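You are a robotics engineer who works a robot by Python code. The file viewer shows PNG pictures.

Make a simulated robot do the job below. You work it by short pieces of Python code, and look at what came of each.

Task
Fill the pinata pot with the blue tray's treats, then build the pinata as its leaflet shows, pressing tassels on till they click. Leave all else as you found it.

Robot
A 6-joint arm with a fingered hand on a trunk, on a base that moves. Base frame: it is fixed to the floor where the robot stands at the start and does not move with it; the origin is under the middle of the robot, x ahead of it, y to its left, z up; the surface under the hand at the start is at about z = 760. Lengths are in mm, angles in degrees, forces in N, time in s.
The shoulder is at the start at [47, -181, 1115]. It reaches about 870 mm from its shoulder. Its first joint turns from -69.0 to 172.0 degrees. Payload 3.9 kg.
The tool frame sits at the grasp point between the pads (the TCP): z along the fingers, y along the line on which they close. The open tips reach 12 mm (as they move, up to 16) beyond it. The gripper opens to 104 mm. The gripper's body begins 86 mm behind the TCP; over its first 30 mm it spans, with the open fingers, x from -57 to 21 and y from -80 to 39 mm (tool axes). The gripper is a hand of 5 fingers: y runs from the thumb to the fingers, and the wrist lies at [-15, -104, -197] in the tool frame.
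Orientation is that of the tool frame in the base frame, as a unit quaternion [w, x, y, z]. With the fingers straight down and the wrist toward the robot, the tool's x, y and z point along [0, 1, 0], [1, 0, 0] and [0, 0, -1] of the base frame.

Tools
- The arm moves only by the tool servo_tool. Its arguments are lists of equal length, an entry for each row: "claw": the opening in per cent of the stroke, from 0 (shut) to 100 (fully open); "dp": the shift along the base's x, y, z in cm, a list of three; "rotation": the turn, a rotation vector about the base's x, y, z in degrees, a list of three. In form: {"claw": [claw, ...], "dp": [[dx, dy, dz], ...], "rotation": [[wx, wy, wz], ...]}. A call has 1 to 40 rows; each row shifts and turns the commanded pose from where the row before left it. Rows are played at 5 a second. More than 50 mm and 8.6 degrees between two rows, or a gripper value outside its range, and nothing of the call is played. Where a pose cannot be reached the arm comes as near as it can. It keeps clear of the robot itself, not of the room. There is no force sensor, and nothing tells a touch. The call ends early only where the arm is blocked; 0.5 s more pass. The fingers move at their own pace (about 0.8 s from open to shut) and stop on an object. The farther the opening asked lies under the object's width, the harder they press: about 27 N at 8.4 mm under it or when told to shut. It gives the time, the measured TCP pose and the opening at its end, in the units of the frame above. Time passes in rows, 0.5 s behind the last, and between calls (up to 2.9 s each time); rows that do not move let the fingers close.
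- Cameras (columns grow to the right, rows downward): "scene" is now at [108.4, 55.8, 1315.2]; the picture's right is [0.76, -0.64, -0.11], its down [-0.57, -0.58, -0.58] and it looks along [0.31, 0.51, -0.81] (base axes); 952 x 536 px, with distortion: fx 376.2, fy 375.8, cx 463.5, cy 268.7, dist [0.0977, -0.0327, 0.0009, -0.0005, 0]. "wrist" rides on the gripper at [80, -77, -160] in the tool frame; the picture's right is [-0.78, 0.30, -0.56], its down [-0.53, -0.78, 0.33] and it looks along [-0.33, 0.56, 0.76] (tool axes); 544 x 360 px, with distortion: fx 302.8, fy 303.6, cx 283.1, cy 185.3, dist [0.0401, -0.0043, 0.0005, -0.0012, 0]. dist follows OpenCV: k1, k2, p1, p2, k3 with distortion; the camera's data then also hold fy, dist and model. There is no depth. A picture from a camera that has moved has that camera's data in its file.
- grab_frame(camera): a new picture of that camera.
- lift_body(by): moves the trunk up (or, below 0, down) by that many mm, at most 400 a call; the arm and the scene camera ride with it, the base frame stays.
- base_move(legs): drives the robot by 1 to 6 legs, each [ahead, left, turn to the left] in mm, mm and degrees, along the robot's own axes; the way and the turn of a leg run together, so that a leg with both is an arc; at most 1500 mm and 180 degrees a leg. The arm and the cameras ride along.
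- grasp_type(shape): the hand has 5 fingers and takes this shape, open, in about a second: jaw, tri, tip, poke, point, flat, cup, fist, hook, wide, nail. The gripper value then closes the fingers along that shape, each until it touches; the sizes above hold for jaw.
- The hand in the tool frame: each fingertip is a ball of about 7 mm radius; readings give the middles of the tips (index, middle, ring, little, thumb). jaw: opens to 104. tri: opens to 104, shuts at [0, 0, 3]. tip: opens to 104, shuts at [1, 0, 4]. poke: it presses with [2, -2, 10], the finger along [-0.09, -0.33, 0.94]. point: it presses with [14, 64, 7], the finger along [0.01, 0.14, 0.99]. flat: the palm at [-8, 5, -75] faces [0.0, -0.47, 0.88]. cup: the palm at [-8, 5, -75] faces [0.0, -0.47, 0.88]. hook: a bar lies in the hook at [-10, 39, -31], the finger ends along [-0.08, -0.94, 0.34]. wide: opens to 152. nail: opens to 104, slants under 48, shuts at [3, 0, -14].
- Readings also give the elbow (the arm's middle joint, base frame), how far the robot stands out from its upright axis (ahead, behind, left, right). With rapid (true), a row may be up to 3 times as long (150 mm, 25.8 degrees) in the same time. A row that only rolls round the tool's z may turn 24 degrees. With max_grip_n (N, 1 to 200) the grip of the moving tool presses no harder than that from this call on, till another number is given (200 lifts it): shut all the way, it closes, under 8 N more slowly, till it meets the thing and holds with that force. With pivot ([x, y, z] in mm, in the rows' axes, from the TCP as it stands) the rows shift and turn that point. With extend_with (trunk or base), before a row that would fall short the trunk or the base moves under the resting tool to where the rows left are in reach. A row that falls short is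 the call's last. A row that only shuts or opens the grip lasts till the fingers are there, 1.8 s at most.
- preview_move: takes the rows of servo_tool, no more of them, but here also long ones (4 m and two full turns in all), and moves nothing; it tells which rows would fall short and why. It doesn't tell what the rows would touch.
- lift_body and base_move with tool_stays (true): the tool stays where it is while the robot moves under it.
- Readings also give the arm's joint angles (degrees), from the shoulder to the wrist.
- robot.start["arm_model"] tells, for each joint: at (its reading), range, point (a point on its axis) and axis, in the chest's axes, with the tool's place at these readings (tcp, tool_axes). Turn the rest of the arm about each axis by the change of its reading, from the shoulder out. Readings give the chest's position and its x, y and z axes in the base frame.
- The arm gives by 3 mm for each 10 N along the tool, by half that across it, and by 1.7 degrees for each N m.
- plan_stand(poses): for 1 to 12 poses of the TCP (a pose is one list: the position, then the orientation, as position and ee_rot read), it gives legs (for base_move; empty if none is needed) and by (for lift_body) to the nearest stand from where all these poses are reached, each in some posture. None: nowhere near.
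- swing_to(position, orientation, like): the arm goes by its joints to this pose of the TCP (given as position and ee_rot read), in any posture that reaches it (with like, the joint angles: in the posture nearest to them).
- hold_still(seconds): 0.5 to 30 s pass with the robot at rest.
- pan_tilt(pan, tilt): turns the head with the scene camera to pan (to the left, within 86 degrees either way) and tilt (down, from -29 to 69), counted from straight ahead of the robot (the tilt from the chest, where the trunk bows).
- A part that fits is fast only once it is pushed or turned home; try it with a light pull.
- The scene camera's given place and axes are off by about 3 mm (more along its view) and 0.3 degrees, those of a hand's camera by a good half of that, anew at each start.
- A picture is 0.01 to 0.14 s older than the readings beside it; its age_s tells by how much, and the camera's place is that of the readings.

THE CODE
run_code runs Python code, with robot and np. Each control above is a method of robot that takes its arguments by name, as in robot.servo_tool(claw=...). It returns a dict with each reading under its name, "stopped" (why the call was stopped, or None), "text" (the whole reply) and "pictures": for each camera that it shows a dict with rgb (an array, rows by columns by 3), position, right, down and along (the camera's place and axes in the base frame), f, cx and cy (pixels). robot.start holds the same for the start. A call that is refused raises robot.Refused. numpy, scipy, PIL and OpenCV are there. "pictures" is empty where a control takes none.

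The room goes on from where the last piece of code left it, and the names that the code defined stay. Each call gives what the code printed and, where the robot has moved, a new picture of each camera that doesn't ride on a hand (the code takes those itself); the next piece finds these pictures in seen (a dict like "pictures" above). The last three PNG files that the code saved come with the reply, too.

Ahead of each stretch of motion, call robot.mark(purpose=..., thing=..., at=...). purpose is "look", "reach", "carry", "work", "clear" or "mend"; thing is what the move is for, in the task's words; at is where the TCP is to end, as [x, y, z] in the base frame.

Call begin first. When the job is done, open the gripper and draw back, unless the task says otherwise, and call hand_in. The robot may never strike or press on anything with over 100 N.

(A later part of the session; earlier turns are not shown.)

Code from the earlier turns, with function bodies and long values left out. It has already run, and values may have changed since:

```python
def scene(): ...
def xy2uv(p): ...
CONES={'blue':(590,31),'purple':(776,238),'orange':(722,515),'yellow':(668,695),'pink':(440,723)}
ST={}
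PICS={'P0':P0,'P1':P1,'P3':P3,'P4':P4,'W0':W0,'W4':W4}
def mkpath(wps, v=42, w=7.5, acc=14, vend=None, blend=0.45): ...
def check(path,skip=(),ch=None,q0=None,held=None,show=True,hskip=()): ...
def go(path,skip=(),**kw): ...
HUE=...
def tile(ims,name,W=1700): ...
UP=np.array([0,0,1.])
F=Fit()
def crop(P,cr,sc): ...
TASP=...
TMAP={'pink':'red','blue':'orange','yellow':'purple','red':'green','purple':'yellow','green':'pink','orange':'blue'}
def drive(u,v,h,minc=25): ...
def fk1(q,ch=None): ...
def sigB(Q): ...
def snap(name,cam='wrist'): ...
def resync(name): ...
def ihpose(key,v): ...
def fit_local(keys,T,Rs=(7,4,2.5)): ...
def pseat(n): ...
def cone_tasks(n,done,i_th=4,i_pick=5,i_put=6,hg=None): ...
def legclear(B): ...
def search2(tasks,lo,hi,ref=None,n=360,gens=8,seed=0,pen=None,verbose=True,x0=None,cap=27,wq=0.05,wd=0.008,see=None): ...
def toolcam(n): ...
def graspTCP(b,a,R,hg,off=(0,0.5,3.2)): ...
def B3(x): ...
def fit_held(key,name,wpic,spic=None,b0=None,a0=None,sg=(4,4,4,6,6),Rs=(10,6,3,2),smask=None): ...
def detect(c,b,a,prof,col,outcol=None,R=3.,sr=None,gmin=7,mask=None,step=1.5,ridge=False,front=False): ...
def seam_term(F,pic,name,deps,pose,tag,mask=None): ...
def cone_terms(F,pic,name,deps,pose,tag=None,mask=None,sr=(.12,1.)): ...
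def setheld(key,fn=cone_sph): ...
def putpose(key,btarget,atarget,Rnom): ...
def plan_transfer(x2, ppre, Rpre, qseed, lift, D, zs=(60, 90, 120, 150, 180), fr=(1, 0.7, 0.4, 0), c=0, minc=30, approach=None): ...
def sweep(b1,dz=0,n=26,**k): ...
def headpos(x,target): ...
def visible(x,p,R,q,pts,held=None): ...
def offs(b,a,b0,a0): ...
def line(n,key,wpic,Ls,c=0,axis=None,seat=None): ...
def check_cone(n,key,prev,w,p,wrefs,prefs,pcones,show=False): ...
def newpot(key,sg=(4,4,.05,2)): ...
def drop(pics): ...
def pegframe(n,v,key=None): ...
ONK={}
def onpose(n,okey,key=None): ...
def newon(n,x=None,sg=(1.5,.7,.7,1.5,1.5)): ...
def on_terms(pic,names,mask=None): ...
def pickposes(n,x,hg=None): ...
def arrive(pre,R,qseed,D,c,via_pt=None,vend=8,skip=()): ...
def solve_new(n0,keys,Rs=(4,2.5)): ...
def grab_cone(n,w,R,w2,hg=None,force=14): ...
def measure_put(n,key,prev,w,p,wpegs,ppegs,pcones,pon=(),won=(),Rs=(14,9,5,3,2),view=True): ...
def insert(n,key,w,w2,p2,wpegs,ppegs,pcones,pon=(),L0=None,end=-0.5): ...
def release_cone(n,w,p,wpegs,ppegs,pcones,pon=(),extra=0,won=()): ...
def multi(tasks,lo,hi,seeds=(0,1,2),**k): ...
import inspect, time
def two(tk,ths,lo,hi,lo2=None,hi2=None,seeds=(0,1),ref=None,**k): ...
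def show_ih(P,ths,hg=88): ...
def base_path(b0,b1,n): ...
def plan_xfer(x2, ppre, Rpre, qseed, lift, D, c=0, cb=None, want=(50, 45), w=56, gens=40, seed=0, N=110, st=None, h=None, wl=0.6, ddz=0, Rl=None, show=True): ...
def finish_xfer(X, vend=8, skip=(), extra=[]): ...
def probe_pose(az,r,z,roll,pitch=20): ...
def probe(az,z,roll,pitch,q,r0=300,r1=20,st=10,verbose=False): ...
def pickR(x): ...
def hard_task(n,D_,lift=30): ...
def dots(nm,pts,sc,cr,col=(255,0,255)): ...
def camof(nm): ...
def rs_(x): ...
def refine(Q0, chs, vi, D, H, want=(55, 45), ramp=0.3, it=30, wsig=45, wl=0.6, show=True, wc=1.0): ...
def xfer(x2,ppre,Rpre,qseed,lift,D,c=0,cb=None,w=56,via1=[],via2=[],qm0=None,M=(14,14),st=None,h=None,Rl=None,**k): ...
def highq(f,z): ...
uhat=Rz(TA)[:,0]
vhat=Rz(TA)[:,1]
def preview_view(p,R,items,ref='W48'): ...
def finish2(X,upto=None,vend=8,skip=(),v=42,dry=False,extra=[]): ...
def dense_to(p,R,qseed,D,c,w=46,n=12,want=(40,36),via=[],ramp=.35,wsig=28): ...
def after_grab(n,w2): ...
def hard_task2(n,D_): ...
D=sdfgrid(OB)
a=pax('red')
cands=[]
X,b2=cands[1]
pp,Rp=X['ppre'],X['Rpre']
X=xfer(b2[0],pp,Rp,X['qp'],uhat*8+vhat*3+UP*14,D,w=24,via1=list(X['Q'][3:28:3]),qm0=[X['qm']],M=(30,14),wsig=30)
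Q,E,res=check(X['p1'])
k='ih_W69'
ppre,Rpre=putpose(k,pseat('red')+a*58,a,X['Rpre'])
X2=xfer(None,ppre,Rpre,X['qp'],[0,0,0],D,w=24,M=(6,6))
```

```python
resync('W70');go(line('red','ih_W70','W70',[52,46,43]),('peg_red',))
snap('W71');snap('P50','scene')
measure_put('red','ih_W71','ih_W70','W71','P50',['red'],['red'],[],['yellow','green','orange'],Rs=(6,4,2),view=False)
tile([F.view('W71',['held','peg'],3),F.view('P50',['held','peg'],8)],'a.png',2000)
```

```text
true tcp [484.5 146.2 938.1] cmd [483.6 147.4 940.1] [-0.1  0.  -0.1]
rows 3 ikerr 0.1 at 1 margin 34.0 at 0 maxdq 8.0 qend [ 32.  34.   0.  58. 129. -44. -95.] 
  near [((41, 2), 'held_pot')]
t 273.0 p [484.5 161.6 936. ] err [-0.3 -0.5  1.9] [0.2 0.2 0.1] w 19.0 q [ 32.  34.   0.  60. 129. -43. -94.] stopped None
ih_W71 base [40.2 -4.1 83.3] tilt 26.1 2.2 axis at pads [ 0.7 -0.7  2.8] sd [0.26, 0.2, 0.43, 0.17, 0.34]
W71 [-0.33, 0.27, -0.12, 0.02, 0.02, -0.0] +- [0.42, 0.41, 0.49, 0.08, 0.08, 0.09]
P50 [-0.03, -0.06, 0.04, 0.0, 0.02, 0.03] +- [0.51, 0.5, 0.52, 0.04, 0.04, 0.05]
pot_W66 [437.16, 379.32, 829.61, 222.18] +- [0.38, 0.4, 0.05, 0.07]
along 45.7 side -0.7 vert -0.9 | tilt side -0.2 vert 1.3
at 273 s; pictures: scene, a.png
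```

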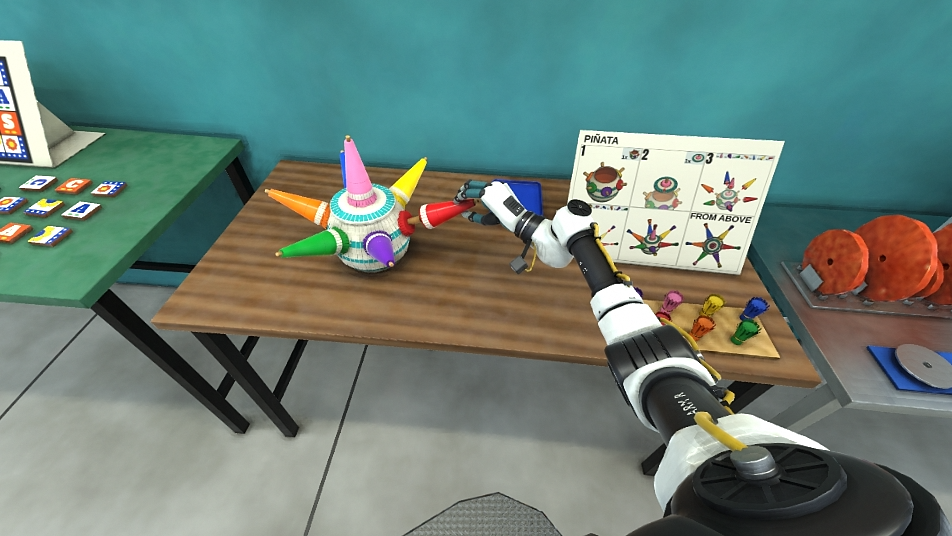

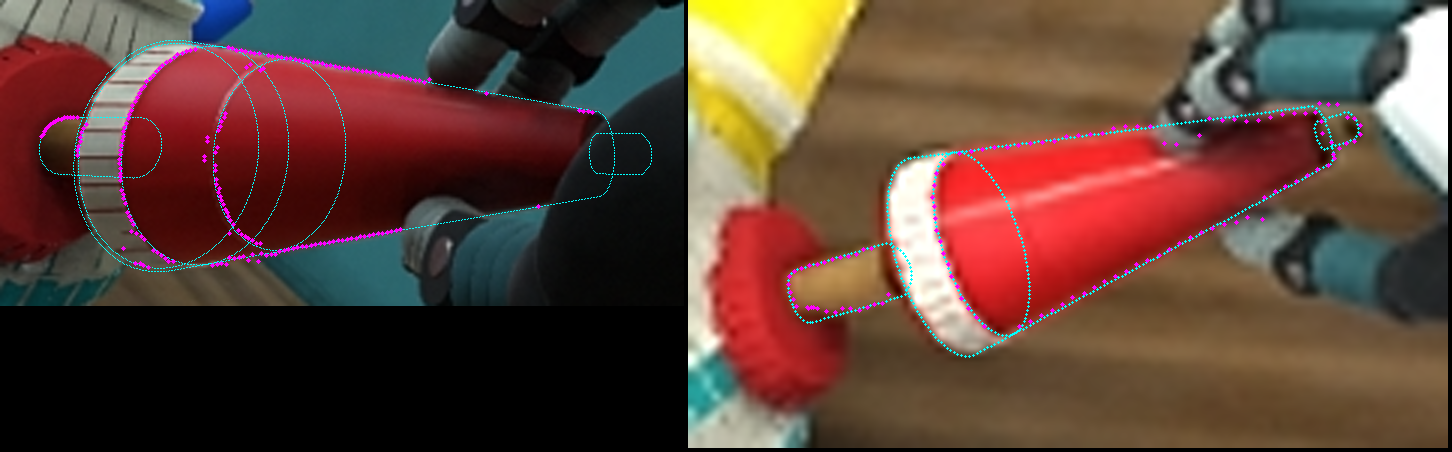

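```python
k2=insert('red','ih_W71','W71','W72','P51',[],[],[],['yellow','green','purple','orange'],end=-1.5)
tile([crop(PICS['W72'],(20,150,360,360),3),crop(PICS['P51'],(330,150,500,280),5)],'a.png',2000)
```

```text
true tcp [484.3 161.6 935.5] cmd [484.8 162.1 934.1] [0.2 0.2 0.1]
rows 10 ikerr 0.1 at 4 margin 32.0 at 0 maxdq 3.0 qend [  37.   28.    0.   50.  130.  -45. -102.] 
  near []
t 275.7 p [474.4 199.7 916.6] err [-0.  -3.   2.1] [-0.1 -0.1 -0.3] w 20.0 q [  36.   28.    0.   53.  129.  -44. -100.] stopped None
ih_W72 base [41.  -4.9 84.4] tilt 27.3 2.5 axis at pads [-0.8 -1.   3.6] sd [0.27, 0.23, 0.47, 0.18, 0.36]
W72 [0.26, -0.05, 0.14, -0.02, -0.05, -0.01] +- [0.43, 0.52, 0.49, 0.09, 0.08, 0.09]
P51 [-0.07, 0.08, 0.07, 0.01, 0.02, -0.02] +- [0.5, 0.48, 0.53, 0.03, 0.04, 0.04]
along 1.2 side 0.1 vert 0.1 | tilt side -0.3 vert -0.1 tcp err along 3.8
at 276 s; pictures: scene, a.png
```

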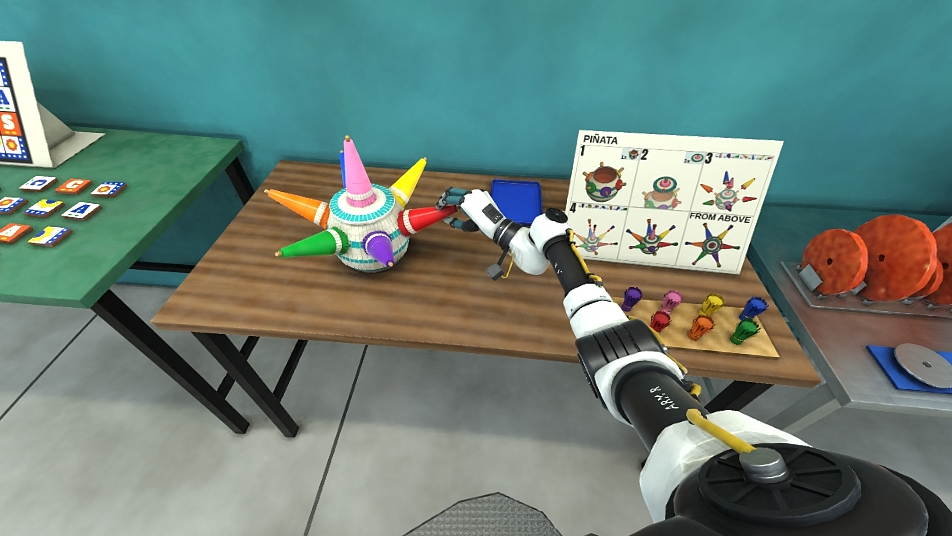

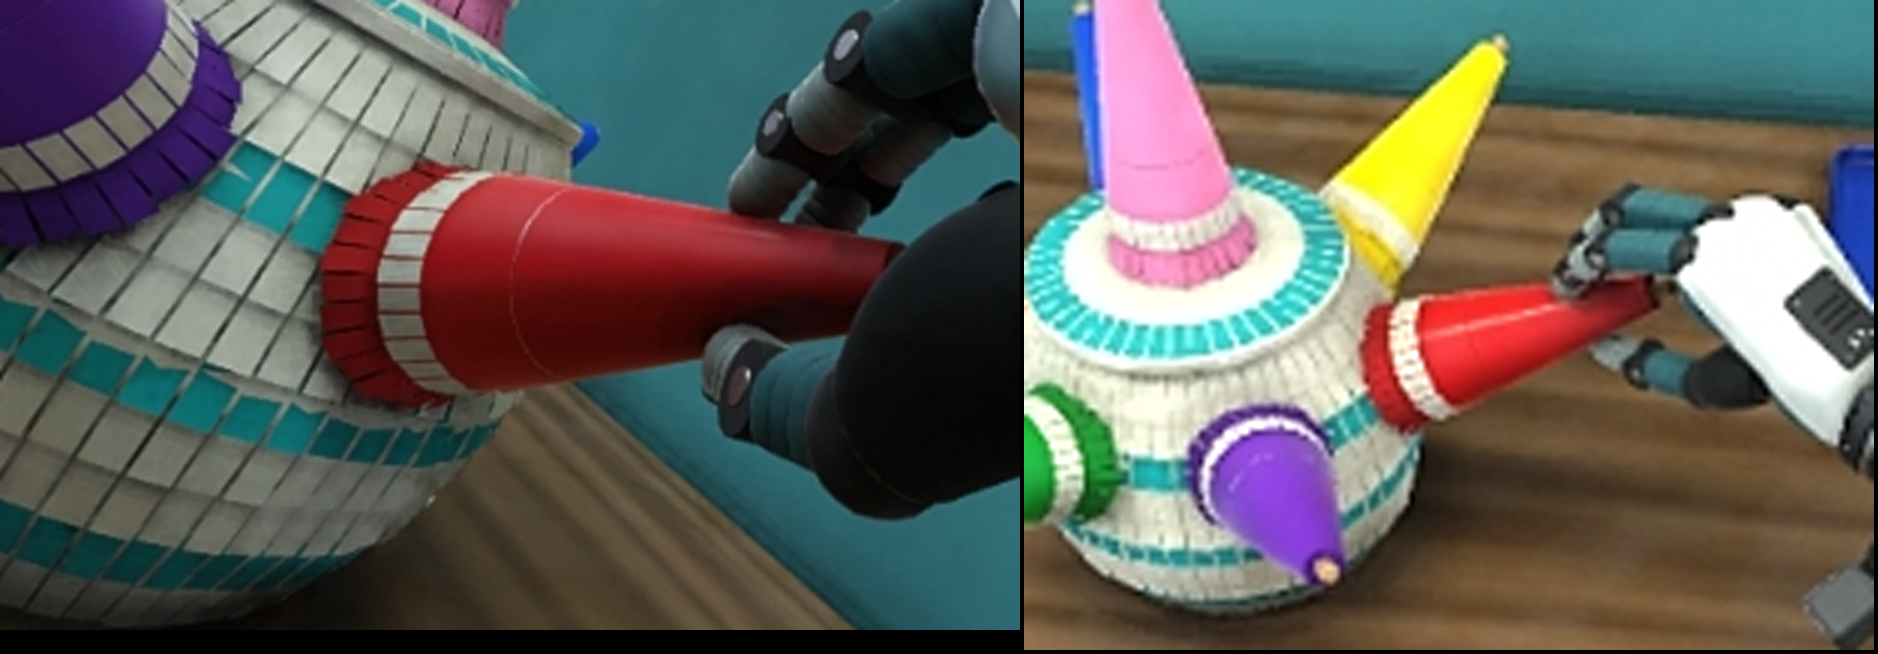

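```python
release_cone('red','W73','P52',[],[],[],['yellow','green','purple','orange','pink'],extra=0,won=['purple'])
F.show(*ONK.values());done=list(CONES)
tile([crop(PICS['W0'],(30,210,330,360),4),crop(PICS['P1'],(510,235,700,375),4),crop(PICS['P52'],(610,275,790,360),5),crop(PICS['P47'],(530,410,680,536),5),crop(PICS['P24'],(565,185,695,285),5)],'b.png',2000)
```

```text
t 277.3 p [475.4 199.4 917.1] err [ 1.  -3.3  2.6] [ 0.  -0.1 -0.3] w 52.0 q [  36.   28.    0.   53.  129.  -44. -100.] stopped None
on_red0 [1.63, -0.48, -0.02, 0.53, 0.05] +- [0.48, 0.46, 0.3, 0.37, 0.16]
pot_W73 [437.29, 379.22, 829.61, 222.16] +- [0.48, 0.49, 0.05, 0.1]
on_orange0 [2.42, 0.62, -1.09, -0.19, 0.24] +- [0.17, 0.2, 0.2, 0.11, 0.14]
on_yellow0 [2.3, -0.56, -0.7, 0.09, -0.11] +- [0.21, 0.18, 0.35, 0.12, 0.25]
on_blue0 [1.75, 0.16, -0.52, -0.15, -0.37] +- [0.49, 0.25, 0.5, 0.14, 0.26]
on_purple0 [2.49, 0.95, -0.44, -0.26, -0.73] +- [0.37, 0.21, 0.17, 0.12, 0.13]
on_green0 [1.6, 1.01, -0.82, -0.51, 0.33] +- [0.47, 0.33, 0.19, 0.24, 0.16]
on_pink0 [2.37, 0.2, -0.29, 0.62, 0.68] +- [0.57, 0.35, 0.48, 0.18, 0.38]
on_red0 [1.63, -0.48, -0.02, 0.53, 0.05] +- [0.48, 0.46, 0.3, 0.37, 0.16]
at 277 s; pictures: scene, a.png, b.png
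```

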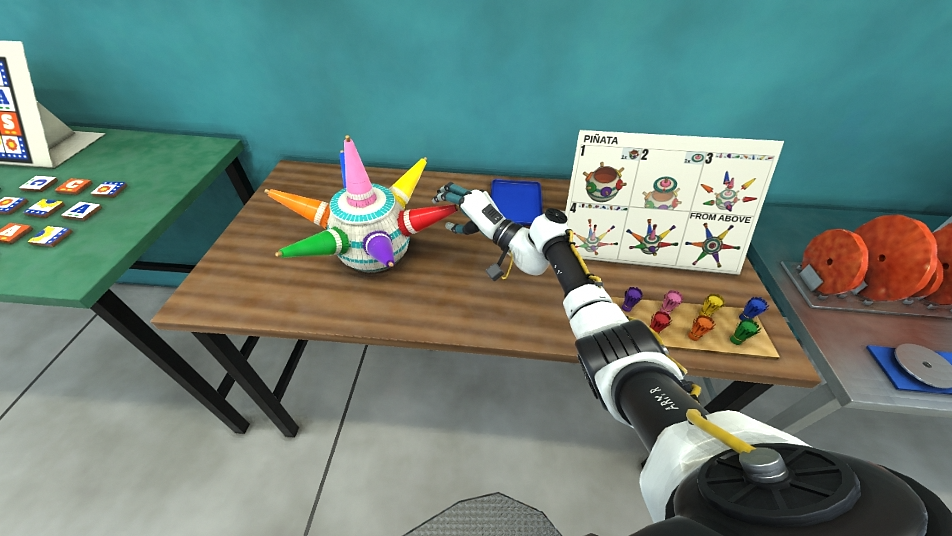

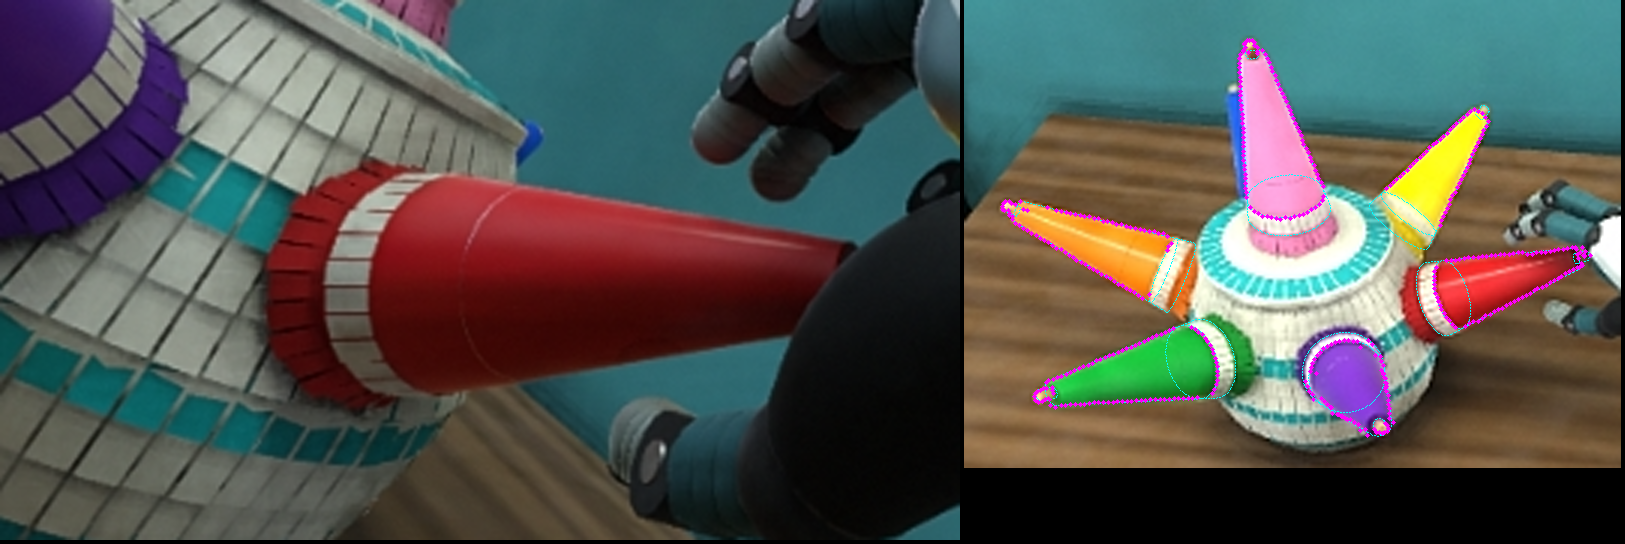

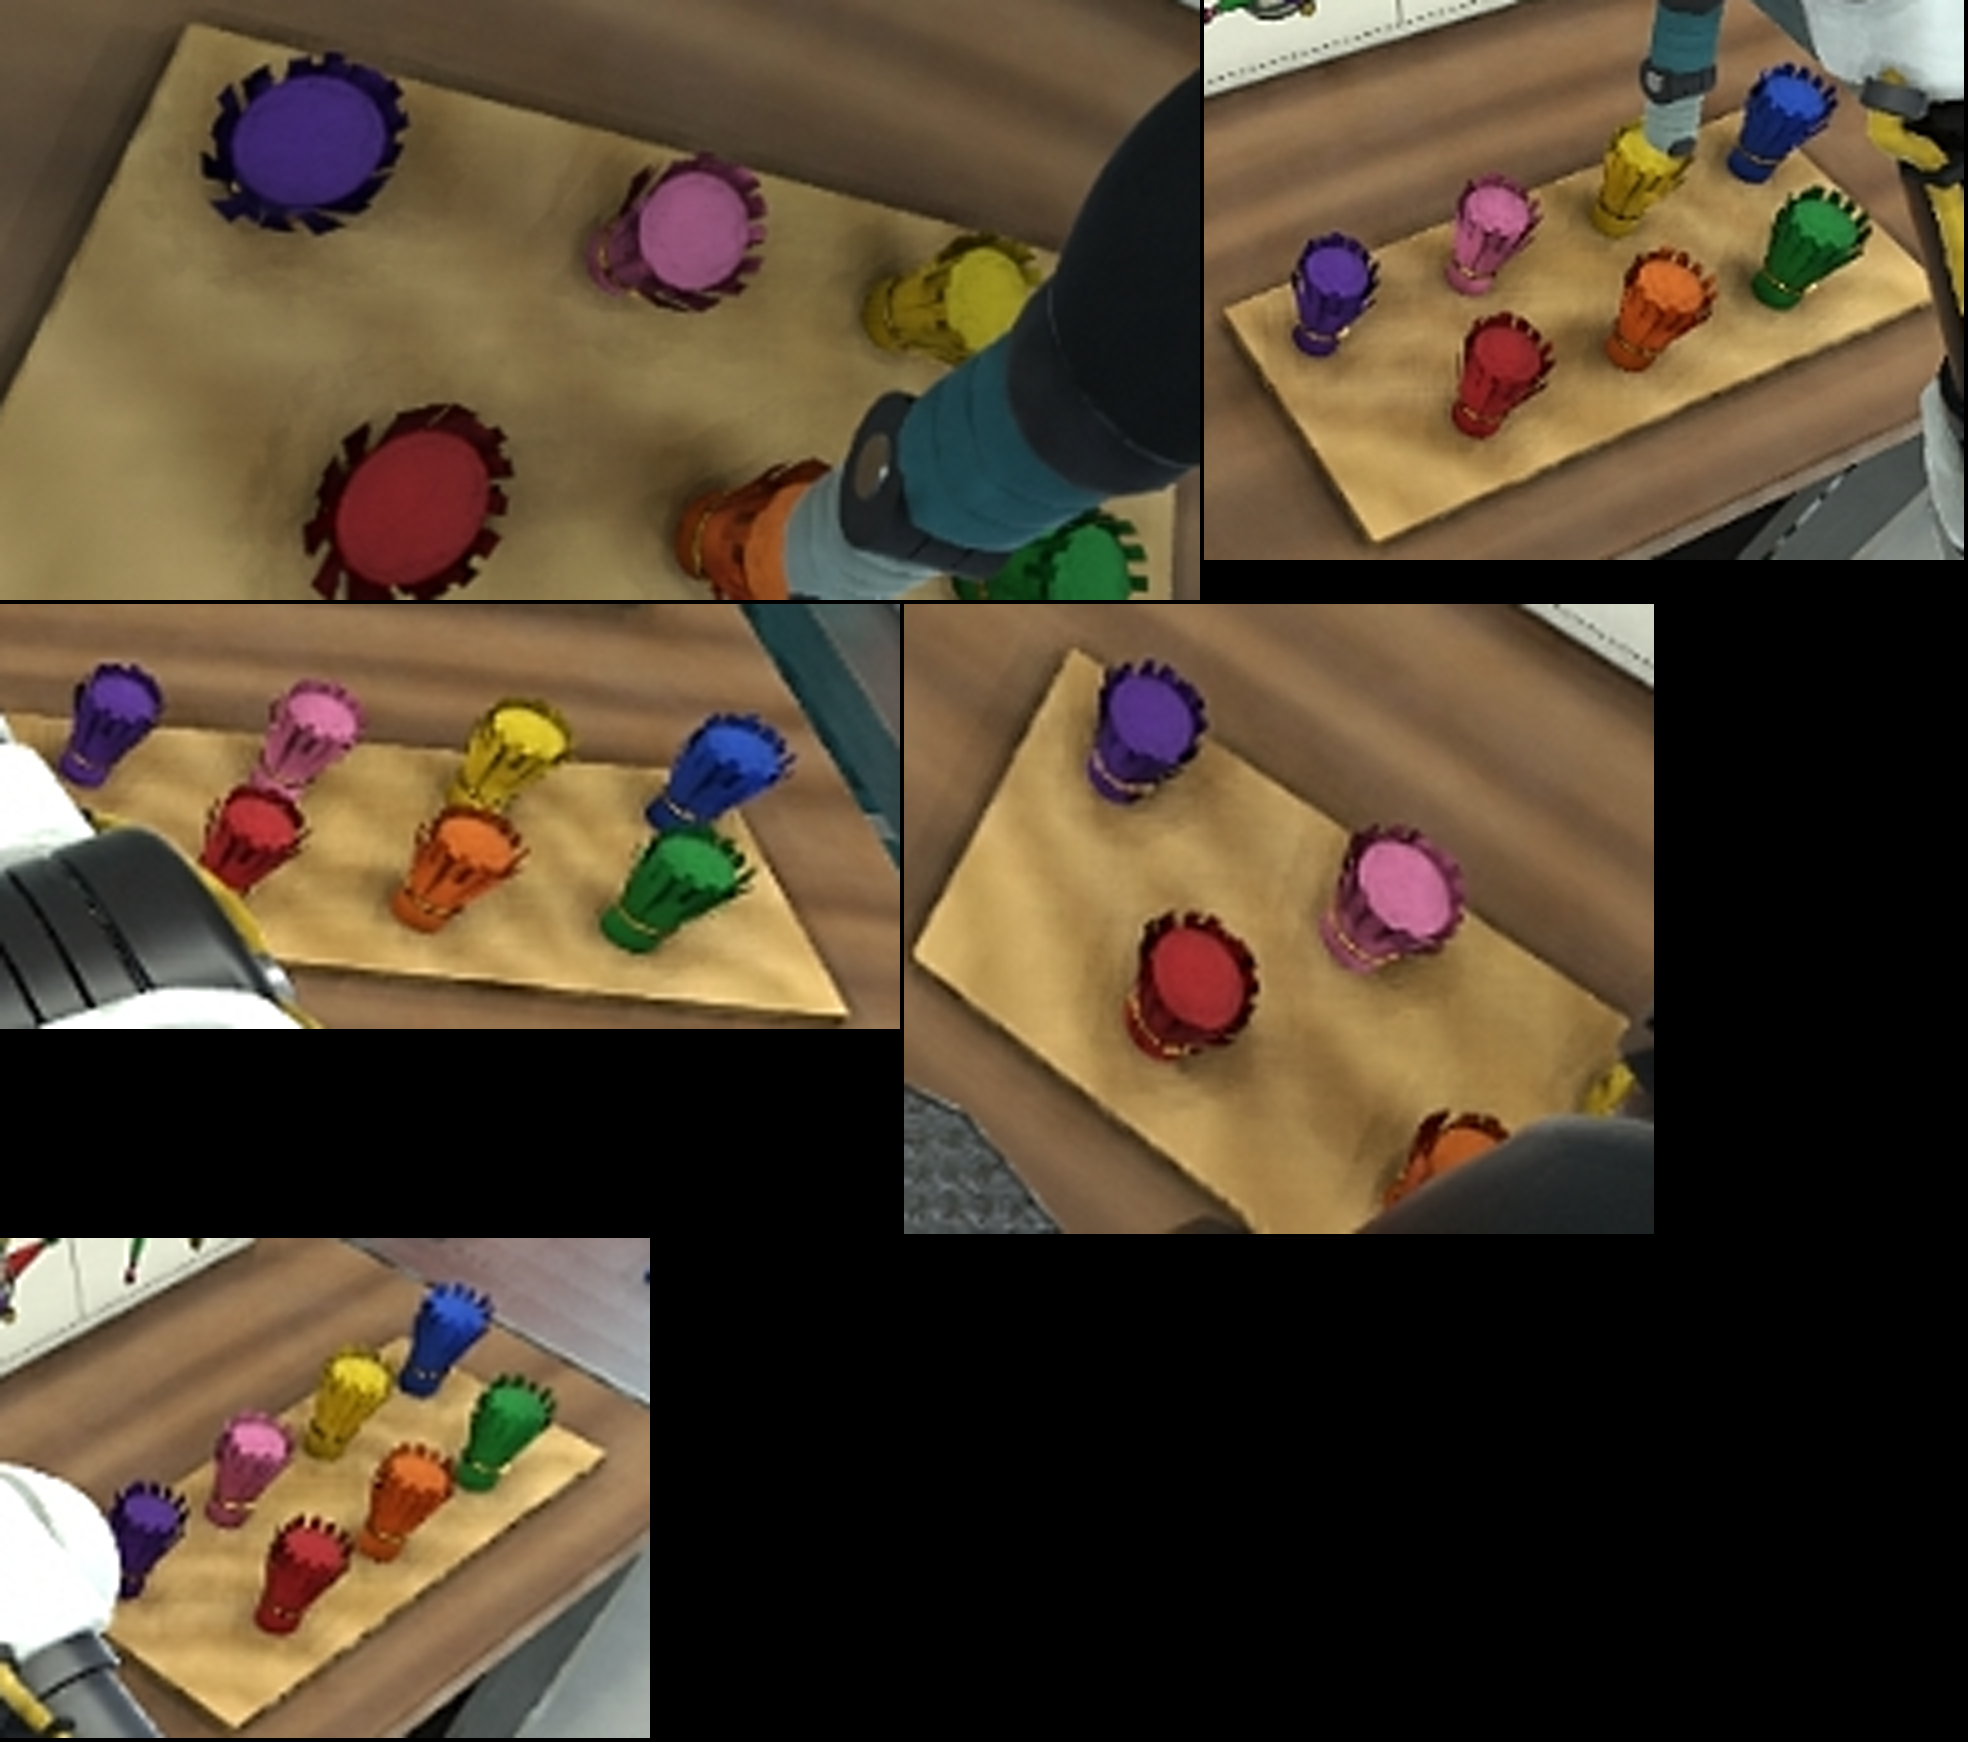

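```python
print(TMAP)
tile([crop(PICS['W0'],(50,0,470,260),3),crop(PICS['P47'],(690,375,800,440),6),crop(PICS['P34'],(630,350,745,440),6),crop(PICS['P31'],(690,210,830,280),6)],'a.png',2000)
tile([crop(scene(),(560,120,790,280),6)],'b.png',2000)
```

```text
{'pink': 'red', 'blue': 'orange', 'yellow': 'purple', 'red': 'green', 'purple': 'yellow', 'green': 'pink', 'orange': 'blue'}
at 277 s; pictures: a.png, b.png
```

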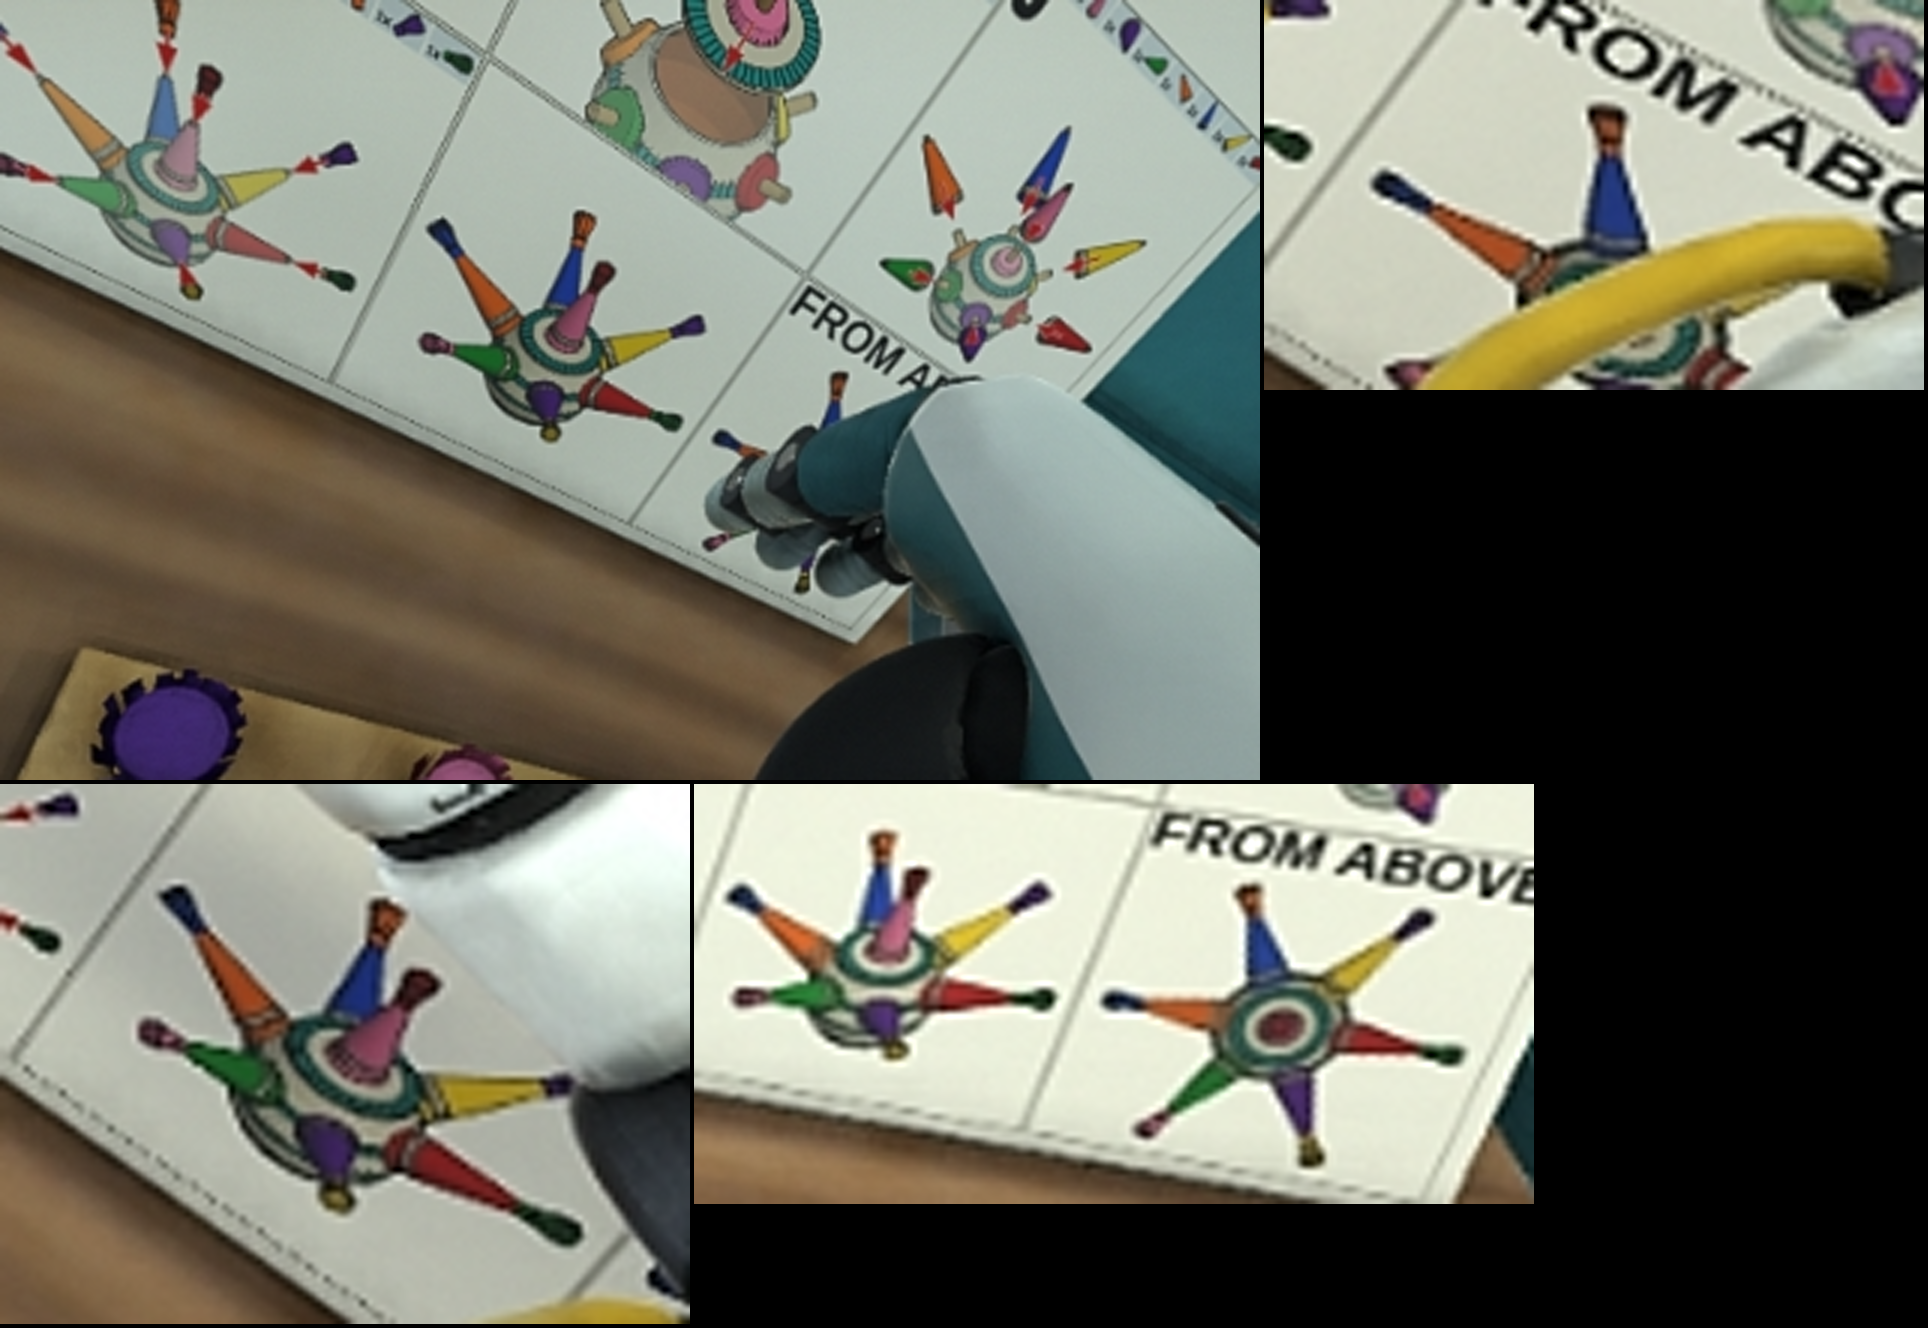

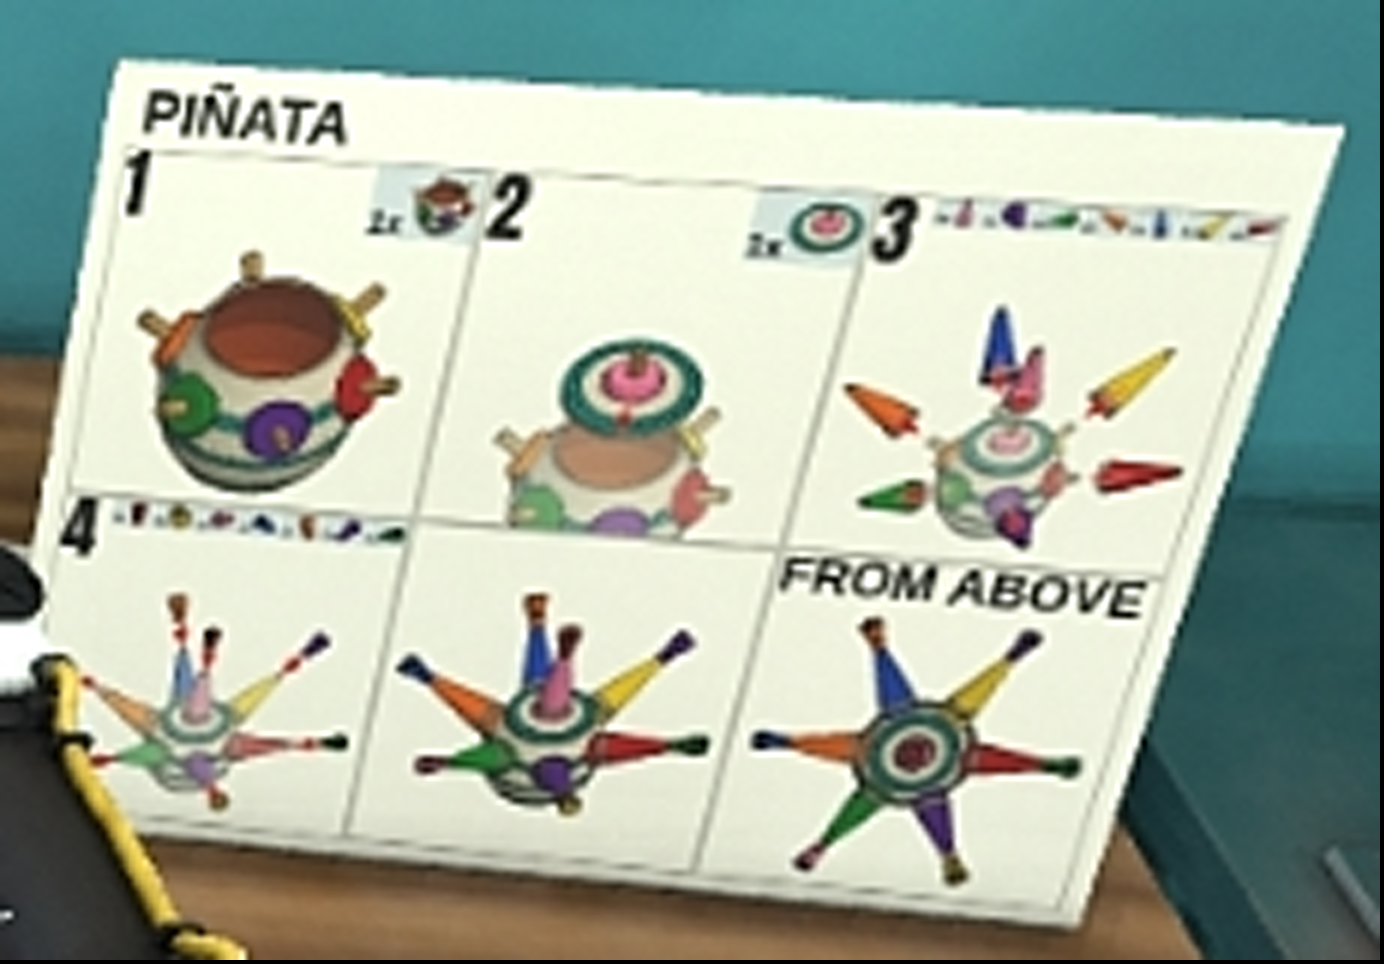

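```python
print(F.v['xboard'],F.v['xtpink'],F.v['xtred'],F.v['xtpurple'])
TAS=list(TASP)
F.par('ts',[10,11,15,53],[1.5,2,2,3]);F.par('bz',[765.],[1.5])
for n in TAS: F.par('t_'+n,TASP[n],[8,8])
def tstand(n): return lambda v:(np.r_[v['t_'+n],v['bz'][0]],UP)
def tas_terms(pic,n,deps,pose,tag=None,mask=None,top=True):
    tag=tag or 'tas_'+n
    F.term(pic,deps+['ts'],lambda v:(*pose(v),[(0,v['ts'][0]),(v['ts'][1],v['ts'][0])]),n,tag,sr=(0,.7),mask=mask,step=1.)
    if top: F.term(pic,deps+['ts'],lambda v:(*pose(v),[(v['ts'][3],v['ts'][2])]),n,tag+'_top',outcol='any',mask=mask,step=1.,gmin=5)
nT=len(F.T);VIS={'P1':['purple','pink','red','orange','green','blue'],'P24':['pink','red','orange','green','blue','yellow'],'P31':TAS,'P47':['purple','pink','red'],'P34':['purple','pink','red'],'P52':['purple','pink','orange','green','blue','yellow'],'W0':['purple','pink','red']}
for pic,ns in VIS.items():
    for n in ns: tas_terms(pic,n,['t_'+n,'bz'],tstand(n))
keys=['t_'+n for n in TAS]
fit_local(keys,F.T[nT:],(4,3));fit_local(keys+['ts','bz'],F.T[nT:],(2.5,2,1.5));F.show(*keys,'ts','bz')
tile([F.view(p,['tas'],s) for p,s in (('P1',5),('P24',6),('P31',5),('P47',6),('W0',4))],'a.png',2000)
```

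```text
[ 480.2 -198.5  766.6] [ 476.2 -311.2  818.4] [ 409.3 -285.4  819.4] [ 457.8 -233.9  818.7]
t_purple [459.62, -234.83] +- [0.11, 0.09]
t_pink [473.64, -309.54] +- [0.13, 0.11]
t_red [410.95, -285.8] +- [0.09, 0.1]
t_yellow [491.66, -386.38] +- [0.34, 0.3]
t_blue [513.36, -467.52] +- [0.26, 0.24]
t_orange [428.1, -363.64] +- [0.22, 0.21]
t_green [445.49, -441.71] +- [0.24, 0.24]
ts [10.07, 11.0, 14.38, 54.12] +- [0.12, 2.0, 0.08, 0.26]
bz [766.63] +- [0.28]
at 277 s; pictures: a.png
```

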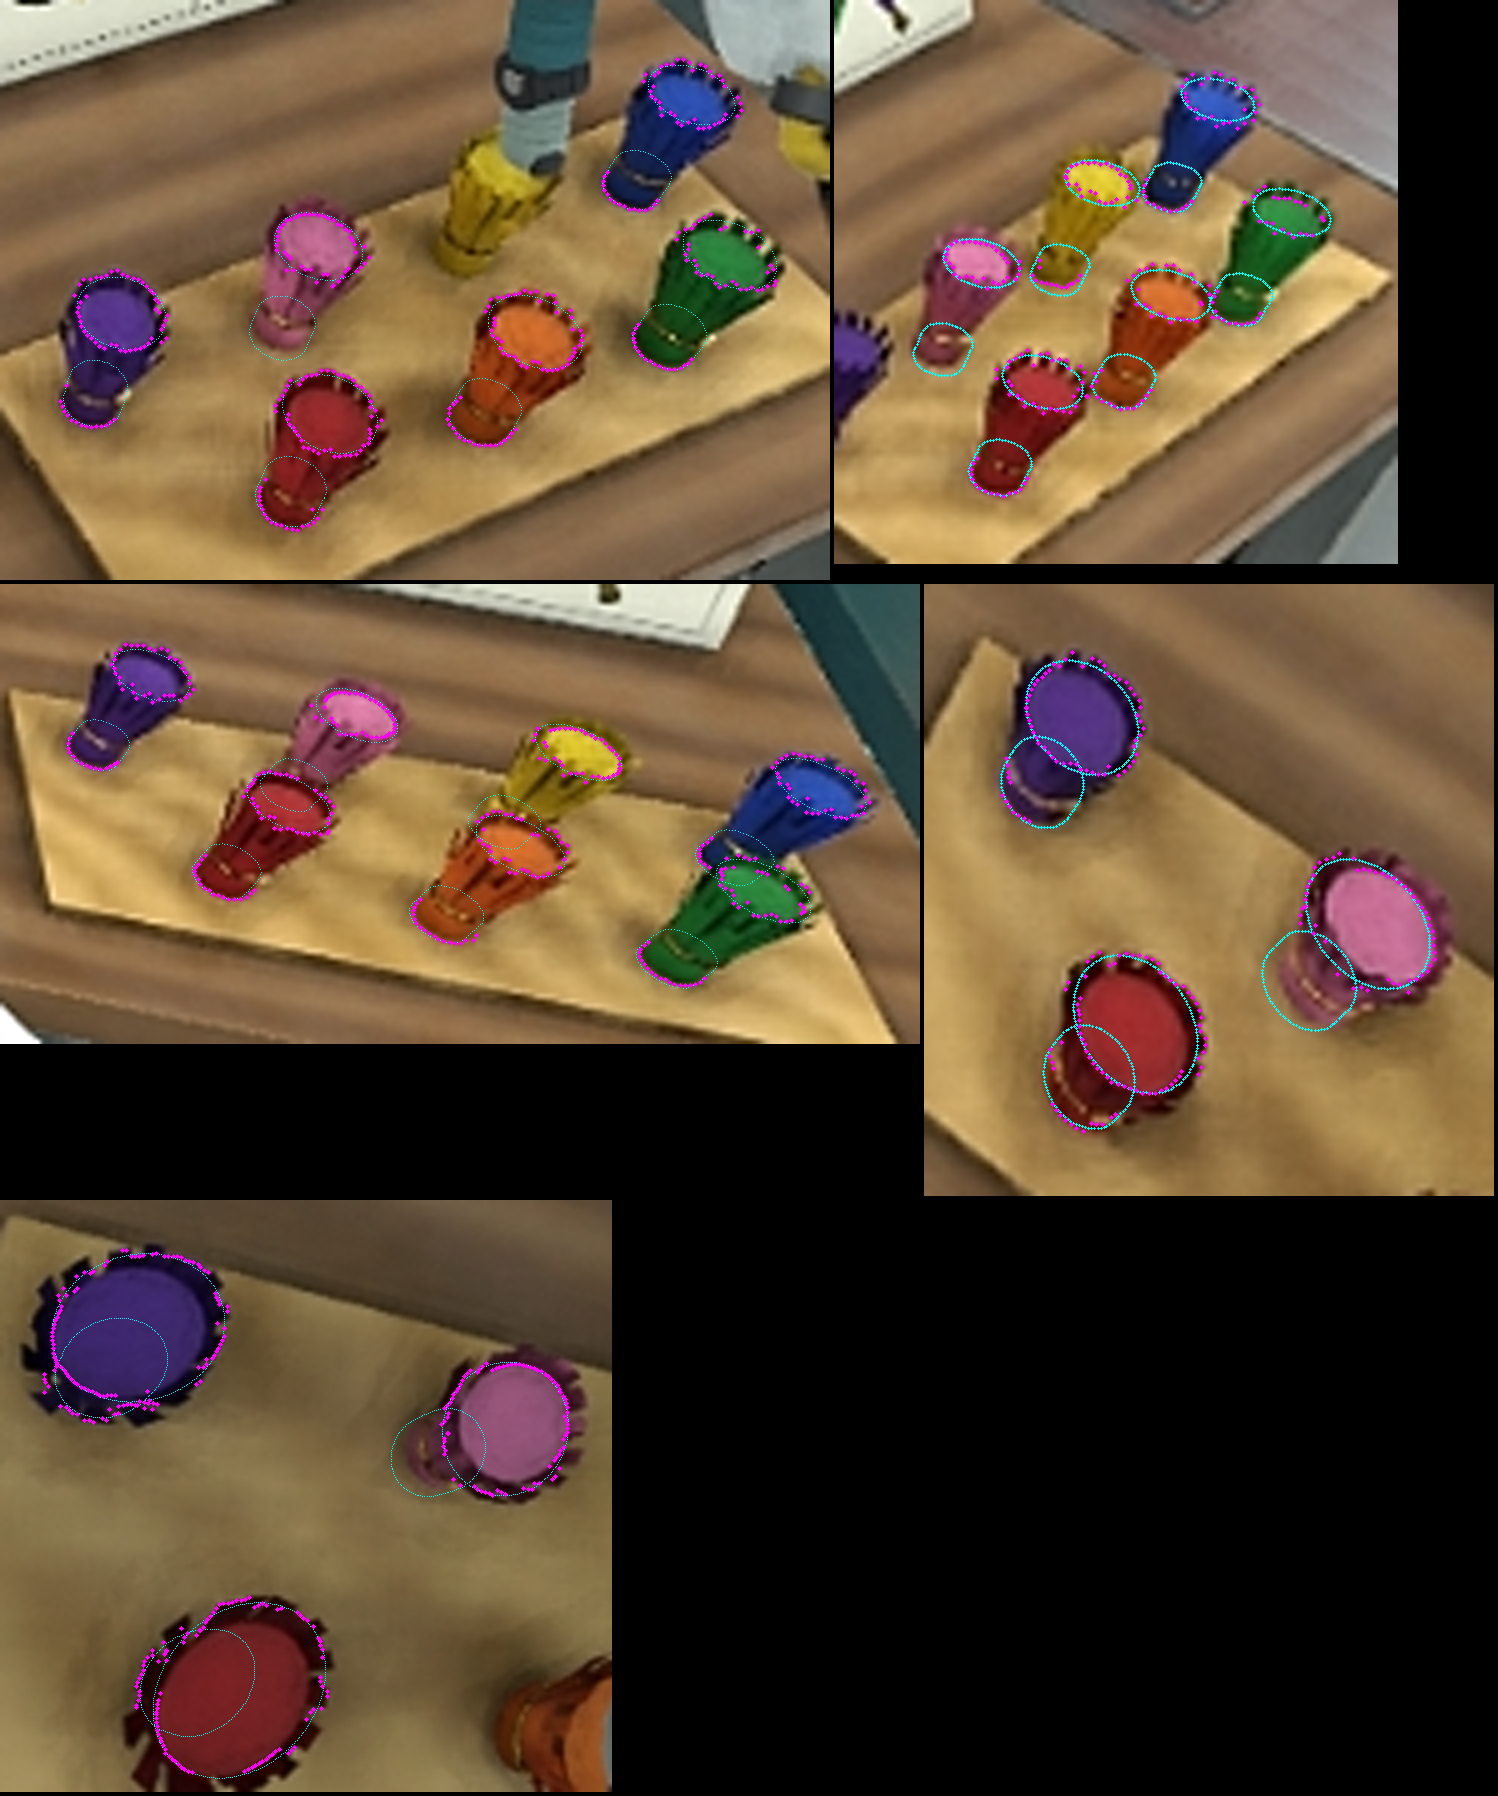

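```python
DSRC=inspect.getsource(detect)
s_=DSRC.replace("ridge=False,front=False):","ridge=False,front=False,sign=0):").replace("    pk[:,:18]=False;","    if sign: pk&=sign*gaussian_filter1d(Pf.sum(2),2.5,axis=1,order=1)>0\n    pk[:,:18]=False;")
exec(s_);DSRC=s_
HUE.update({'Tpink':(335,28,.25),'Tyellow':(52,9,.68),'Torange':(22,12,.72),'Tred':(358,14,.6),'Tgreen':(125,35,.5),'Tblue':(226,18,.45),'Tpurple':(272,28,.4)})
def tas_terms(pic,n,deps,pose,tag=None,mask=None,top=True,collar=True):
    tag=tag or 'tas_'+n
    if collar: F.term(pic,deps+['ts'],lambda v:(*pose(v),[(0,v['ts'][0]),(v['ts'][1],v['ts'][0])]),'T'+n,tag,sr=(0,.7),mask=mask,step=1.)
    if top: F.term(pic,deps+['ts'],lambda v:(*pose(v),[(v['ts'][3],v['ts'][2])]),'T'+n,tag+'_top',outcol='T'+n,mask=mask,step=1.,gmin=5,sign=-1)
del F.T[nT:];F.par('ts',[9.5,11,12.5,53],[1.5,2,2,3])
for n in TAS: F.par('t_'+n,TASP[n],[8,8])
for pic,ns in VIS.items():
    for n in ns: tas_terms(pic,n,['t_'+n,'bz'],tstand(n),collar=not(pic=='W0' and n!='pink') and not(pic in('P31','P52') and n in('pink','yellow','blue')))
fit_local(keys,F.T[nT:],(3,2));fit_local(keys+['ts','bz'],F.T[nT:],(2,1.5,1.5));F.show(*keys,'ts','bz')
tile([F.view(p,['tas'],s) for p,s in (('P1',5),('P24',6),('P31',5),('P47',6),('W0',4))],'a.png',2000)
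print([xy2uv(F.v['t_'+n]).round(1).tolist() for n in TAS],TAS)
```

```text
t_purple [458.51, -233.79] +- [0.09, 0.11]
t_pink [476.26, -311.43] +- [0.1, 0.09]
t_red [409.2, -285.99] +- [0.07, 0.08]
t_yellow [494.58, -388.61] +- [0.41, 0.45]
t_blue [513.11, -467.46] +- [0.34, 0.36]
t_orange [427.2, -363.45] +- [0.21, 0.2]
t_green [445.53, -441.89] +- [0.25, 0.25]
ts [9.58, 10.98, 12.49, 51.51] +- [0.13, 2.0, 0.08, 0.25]
bz [766.78] +- [0.27]
[[395.3, -329.6], [395.4, -409.2], [335.7, -369.5], [396.2, -488.5], [396.8, -569.5], [336.1, -449.1], [336.6, -529.6]] ['purple', 'pink', 'red', 'yellow', 'blue', 'orange', 'green']
at 277 s; pictures: a.png
```

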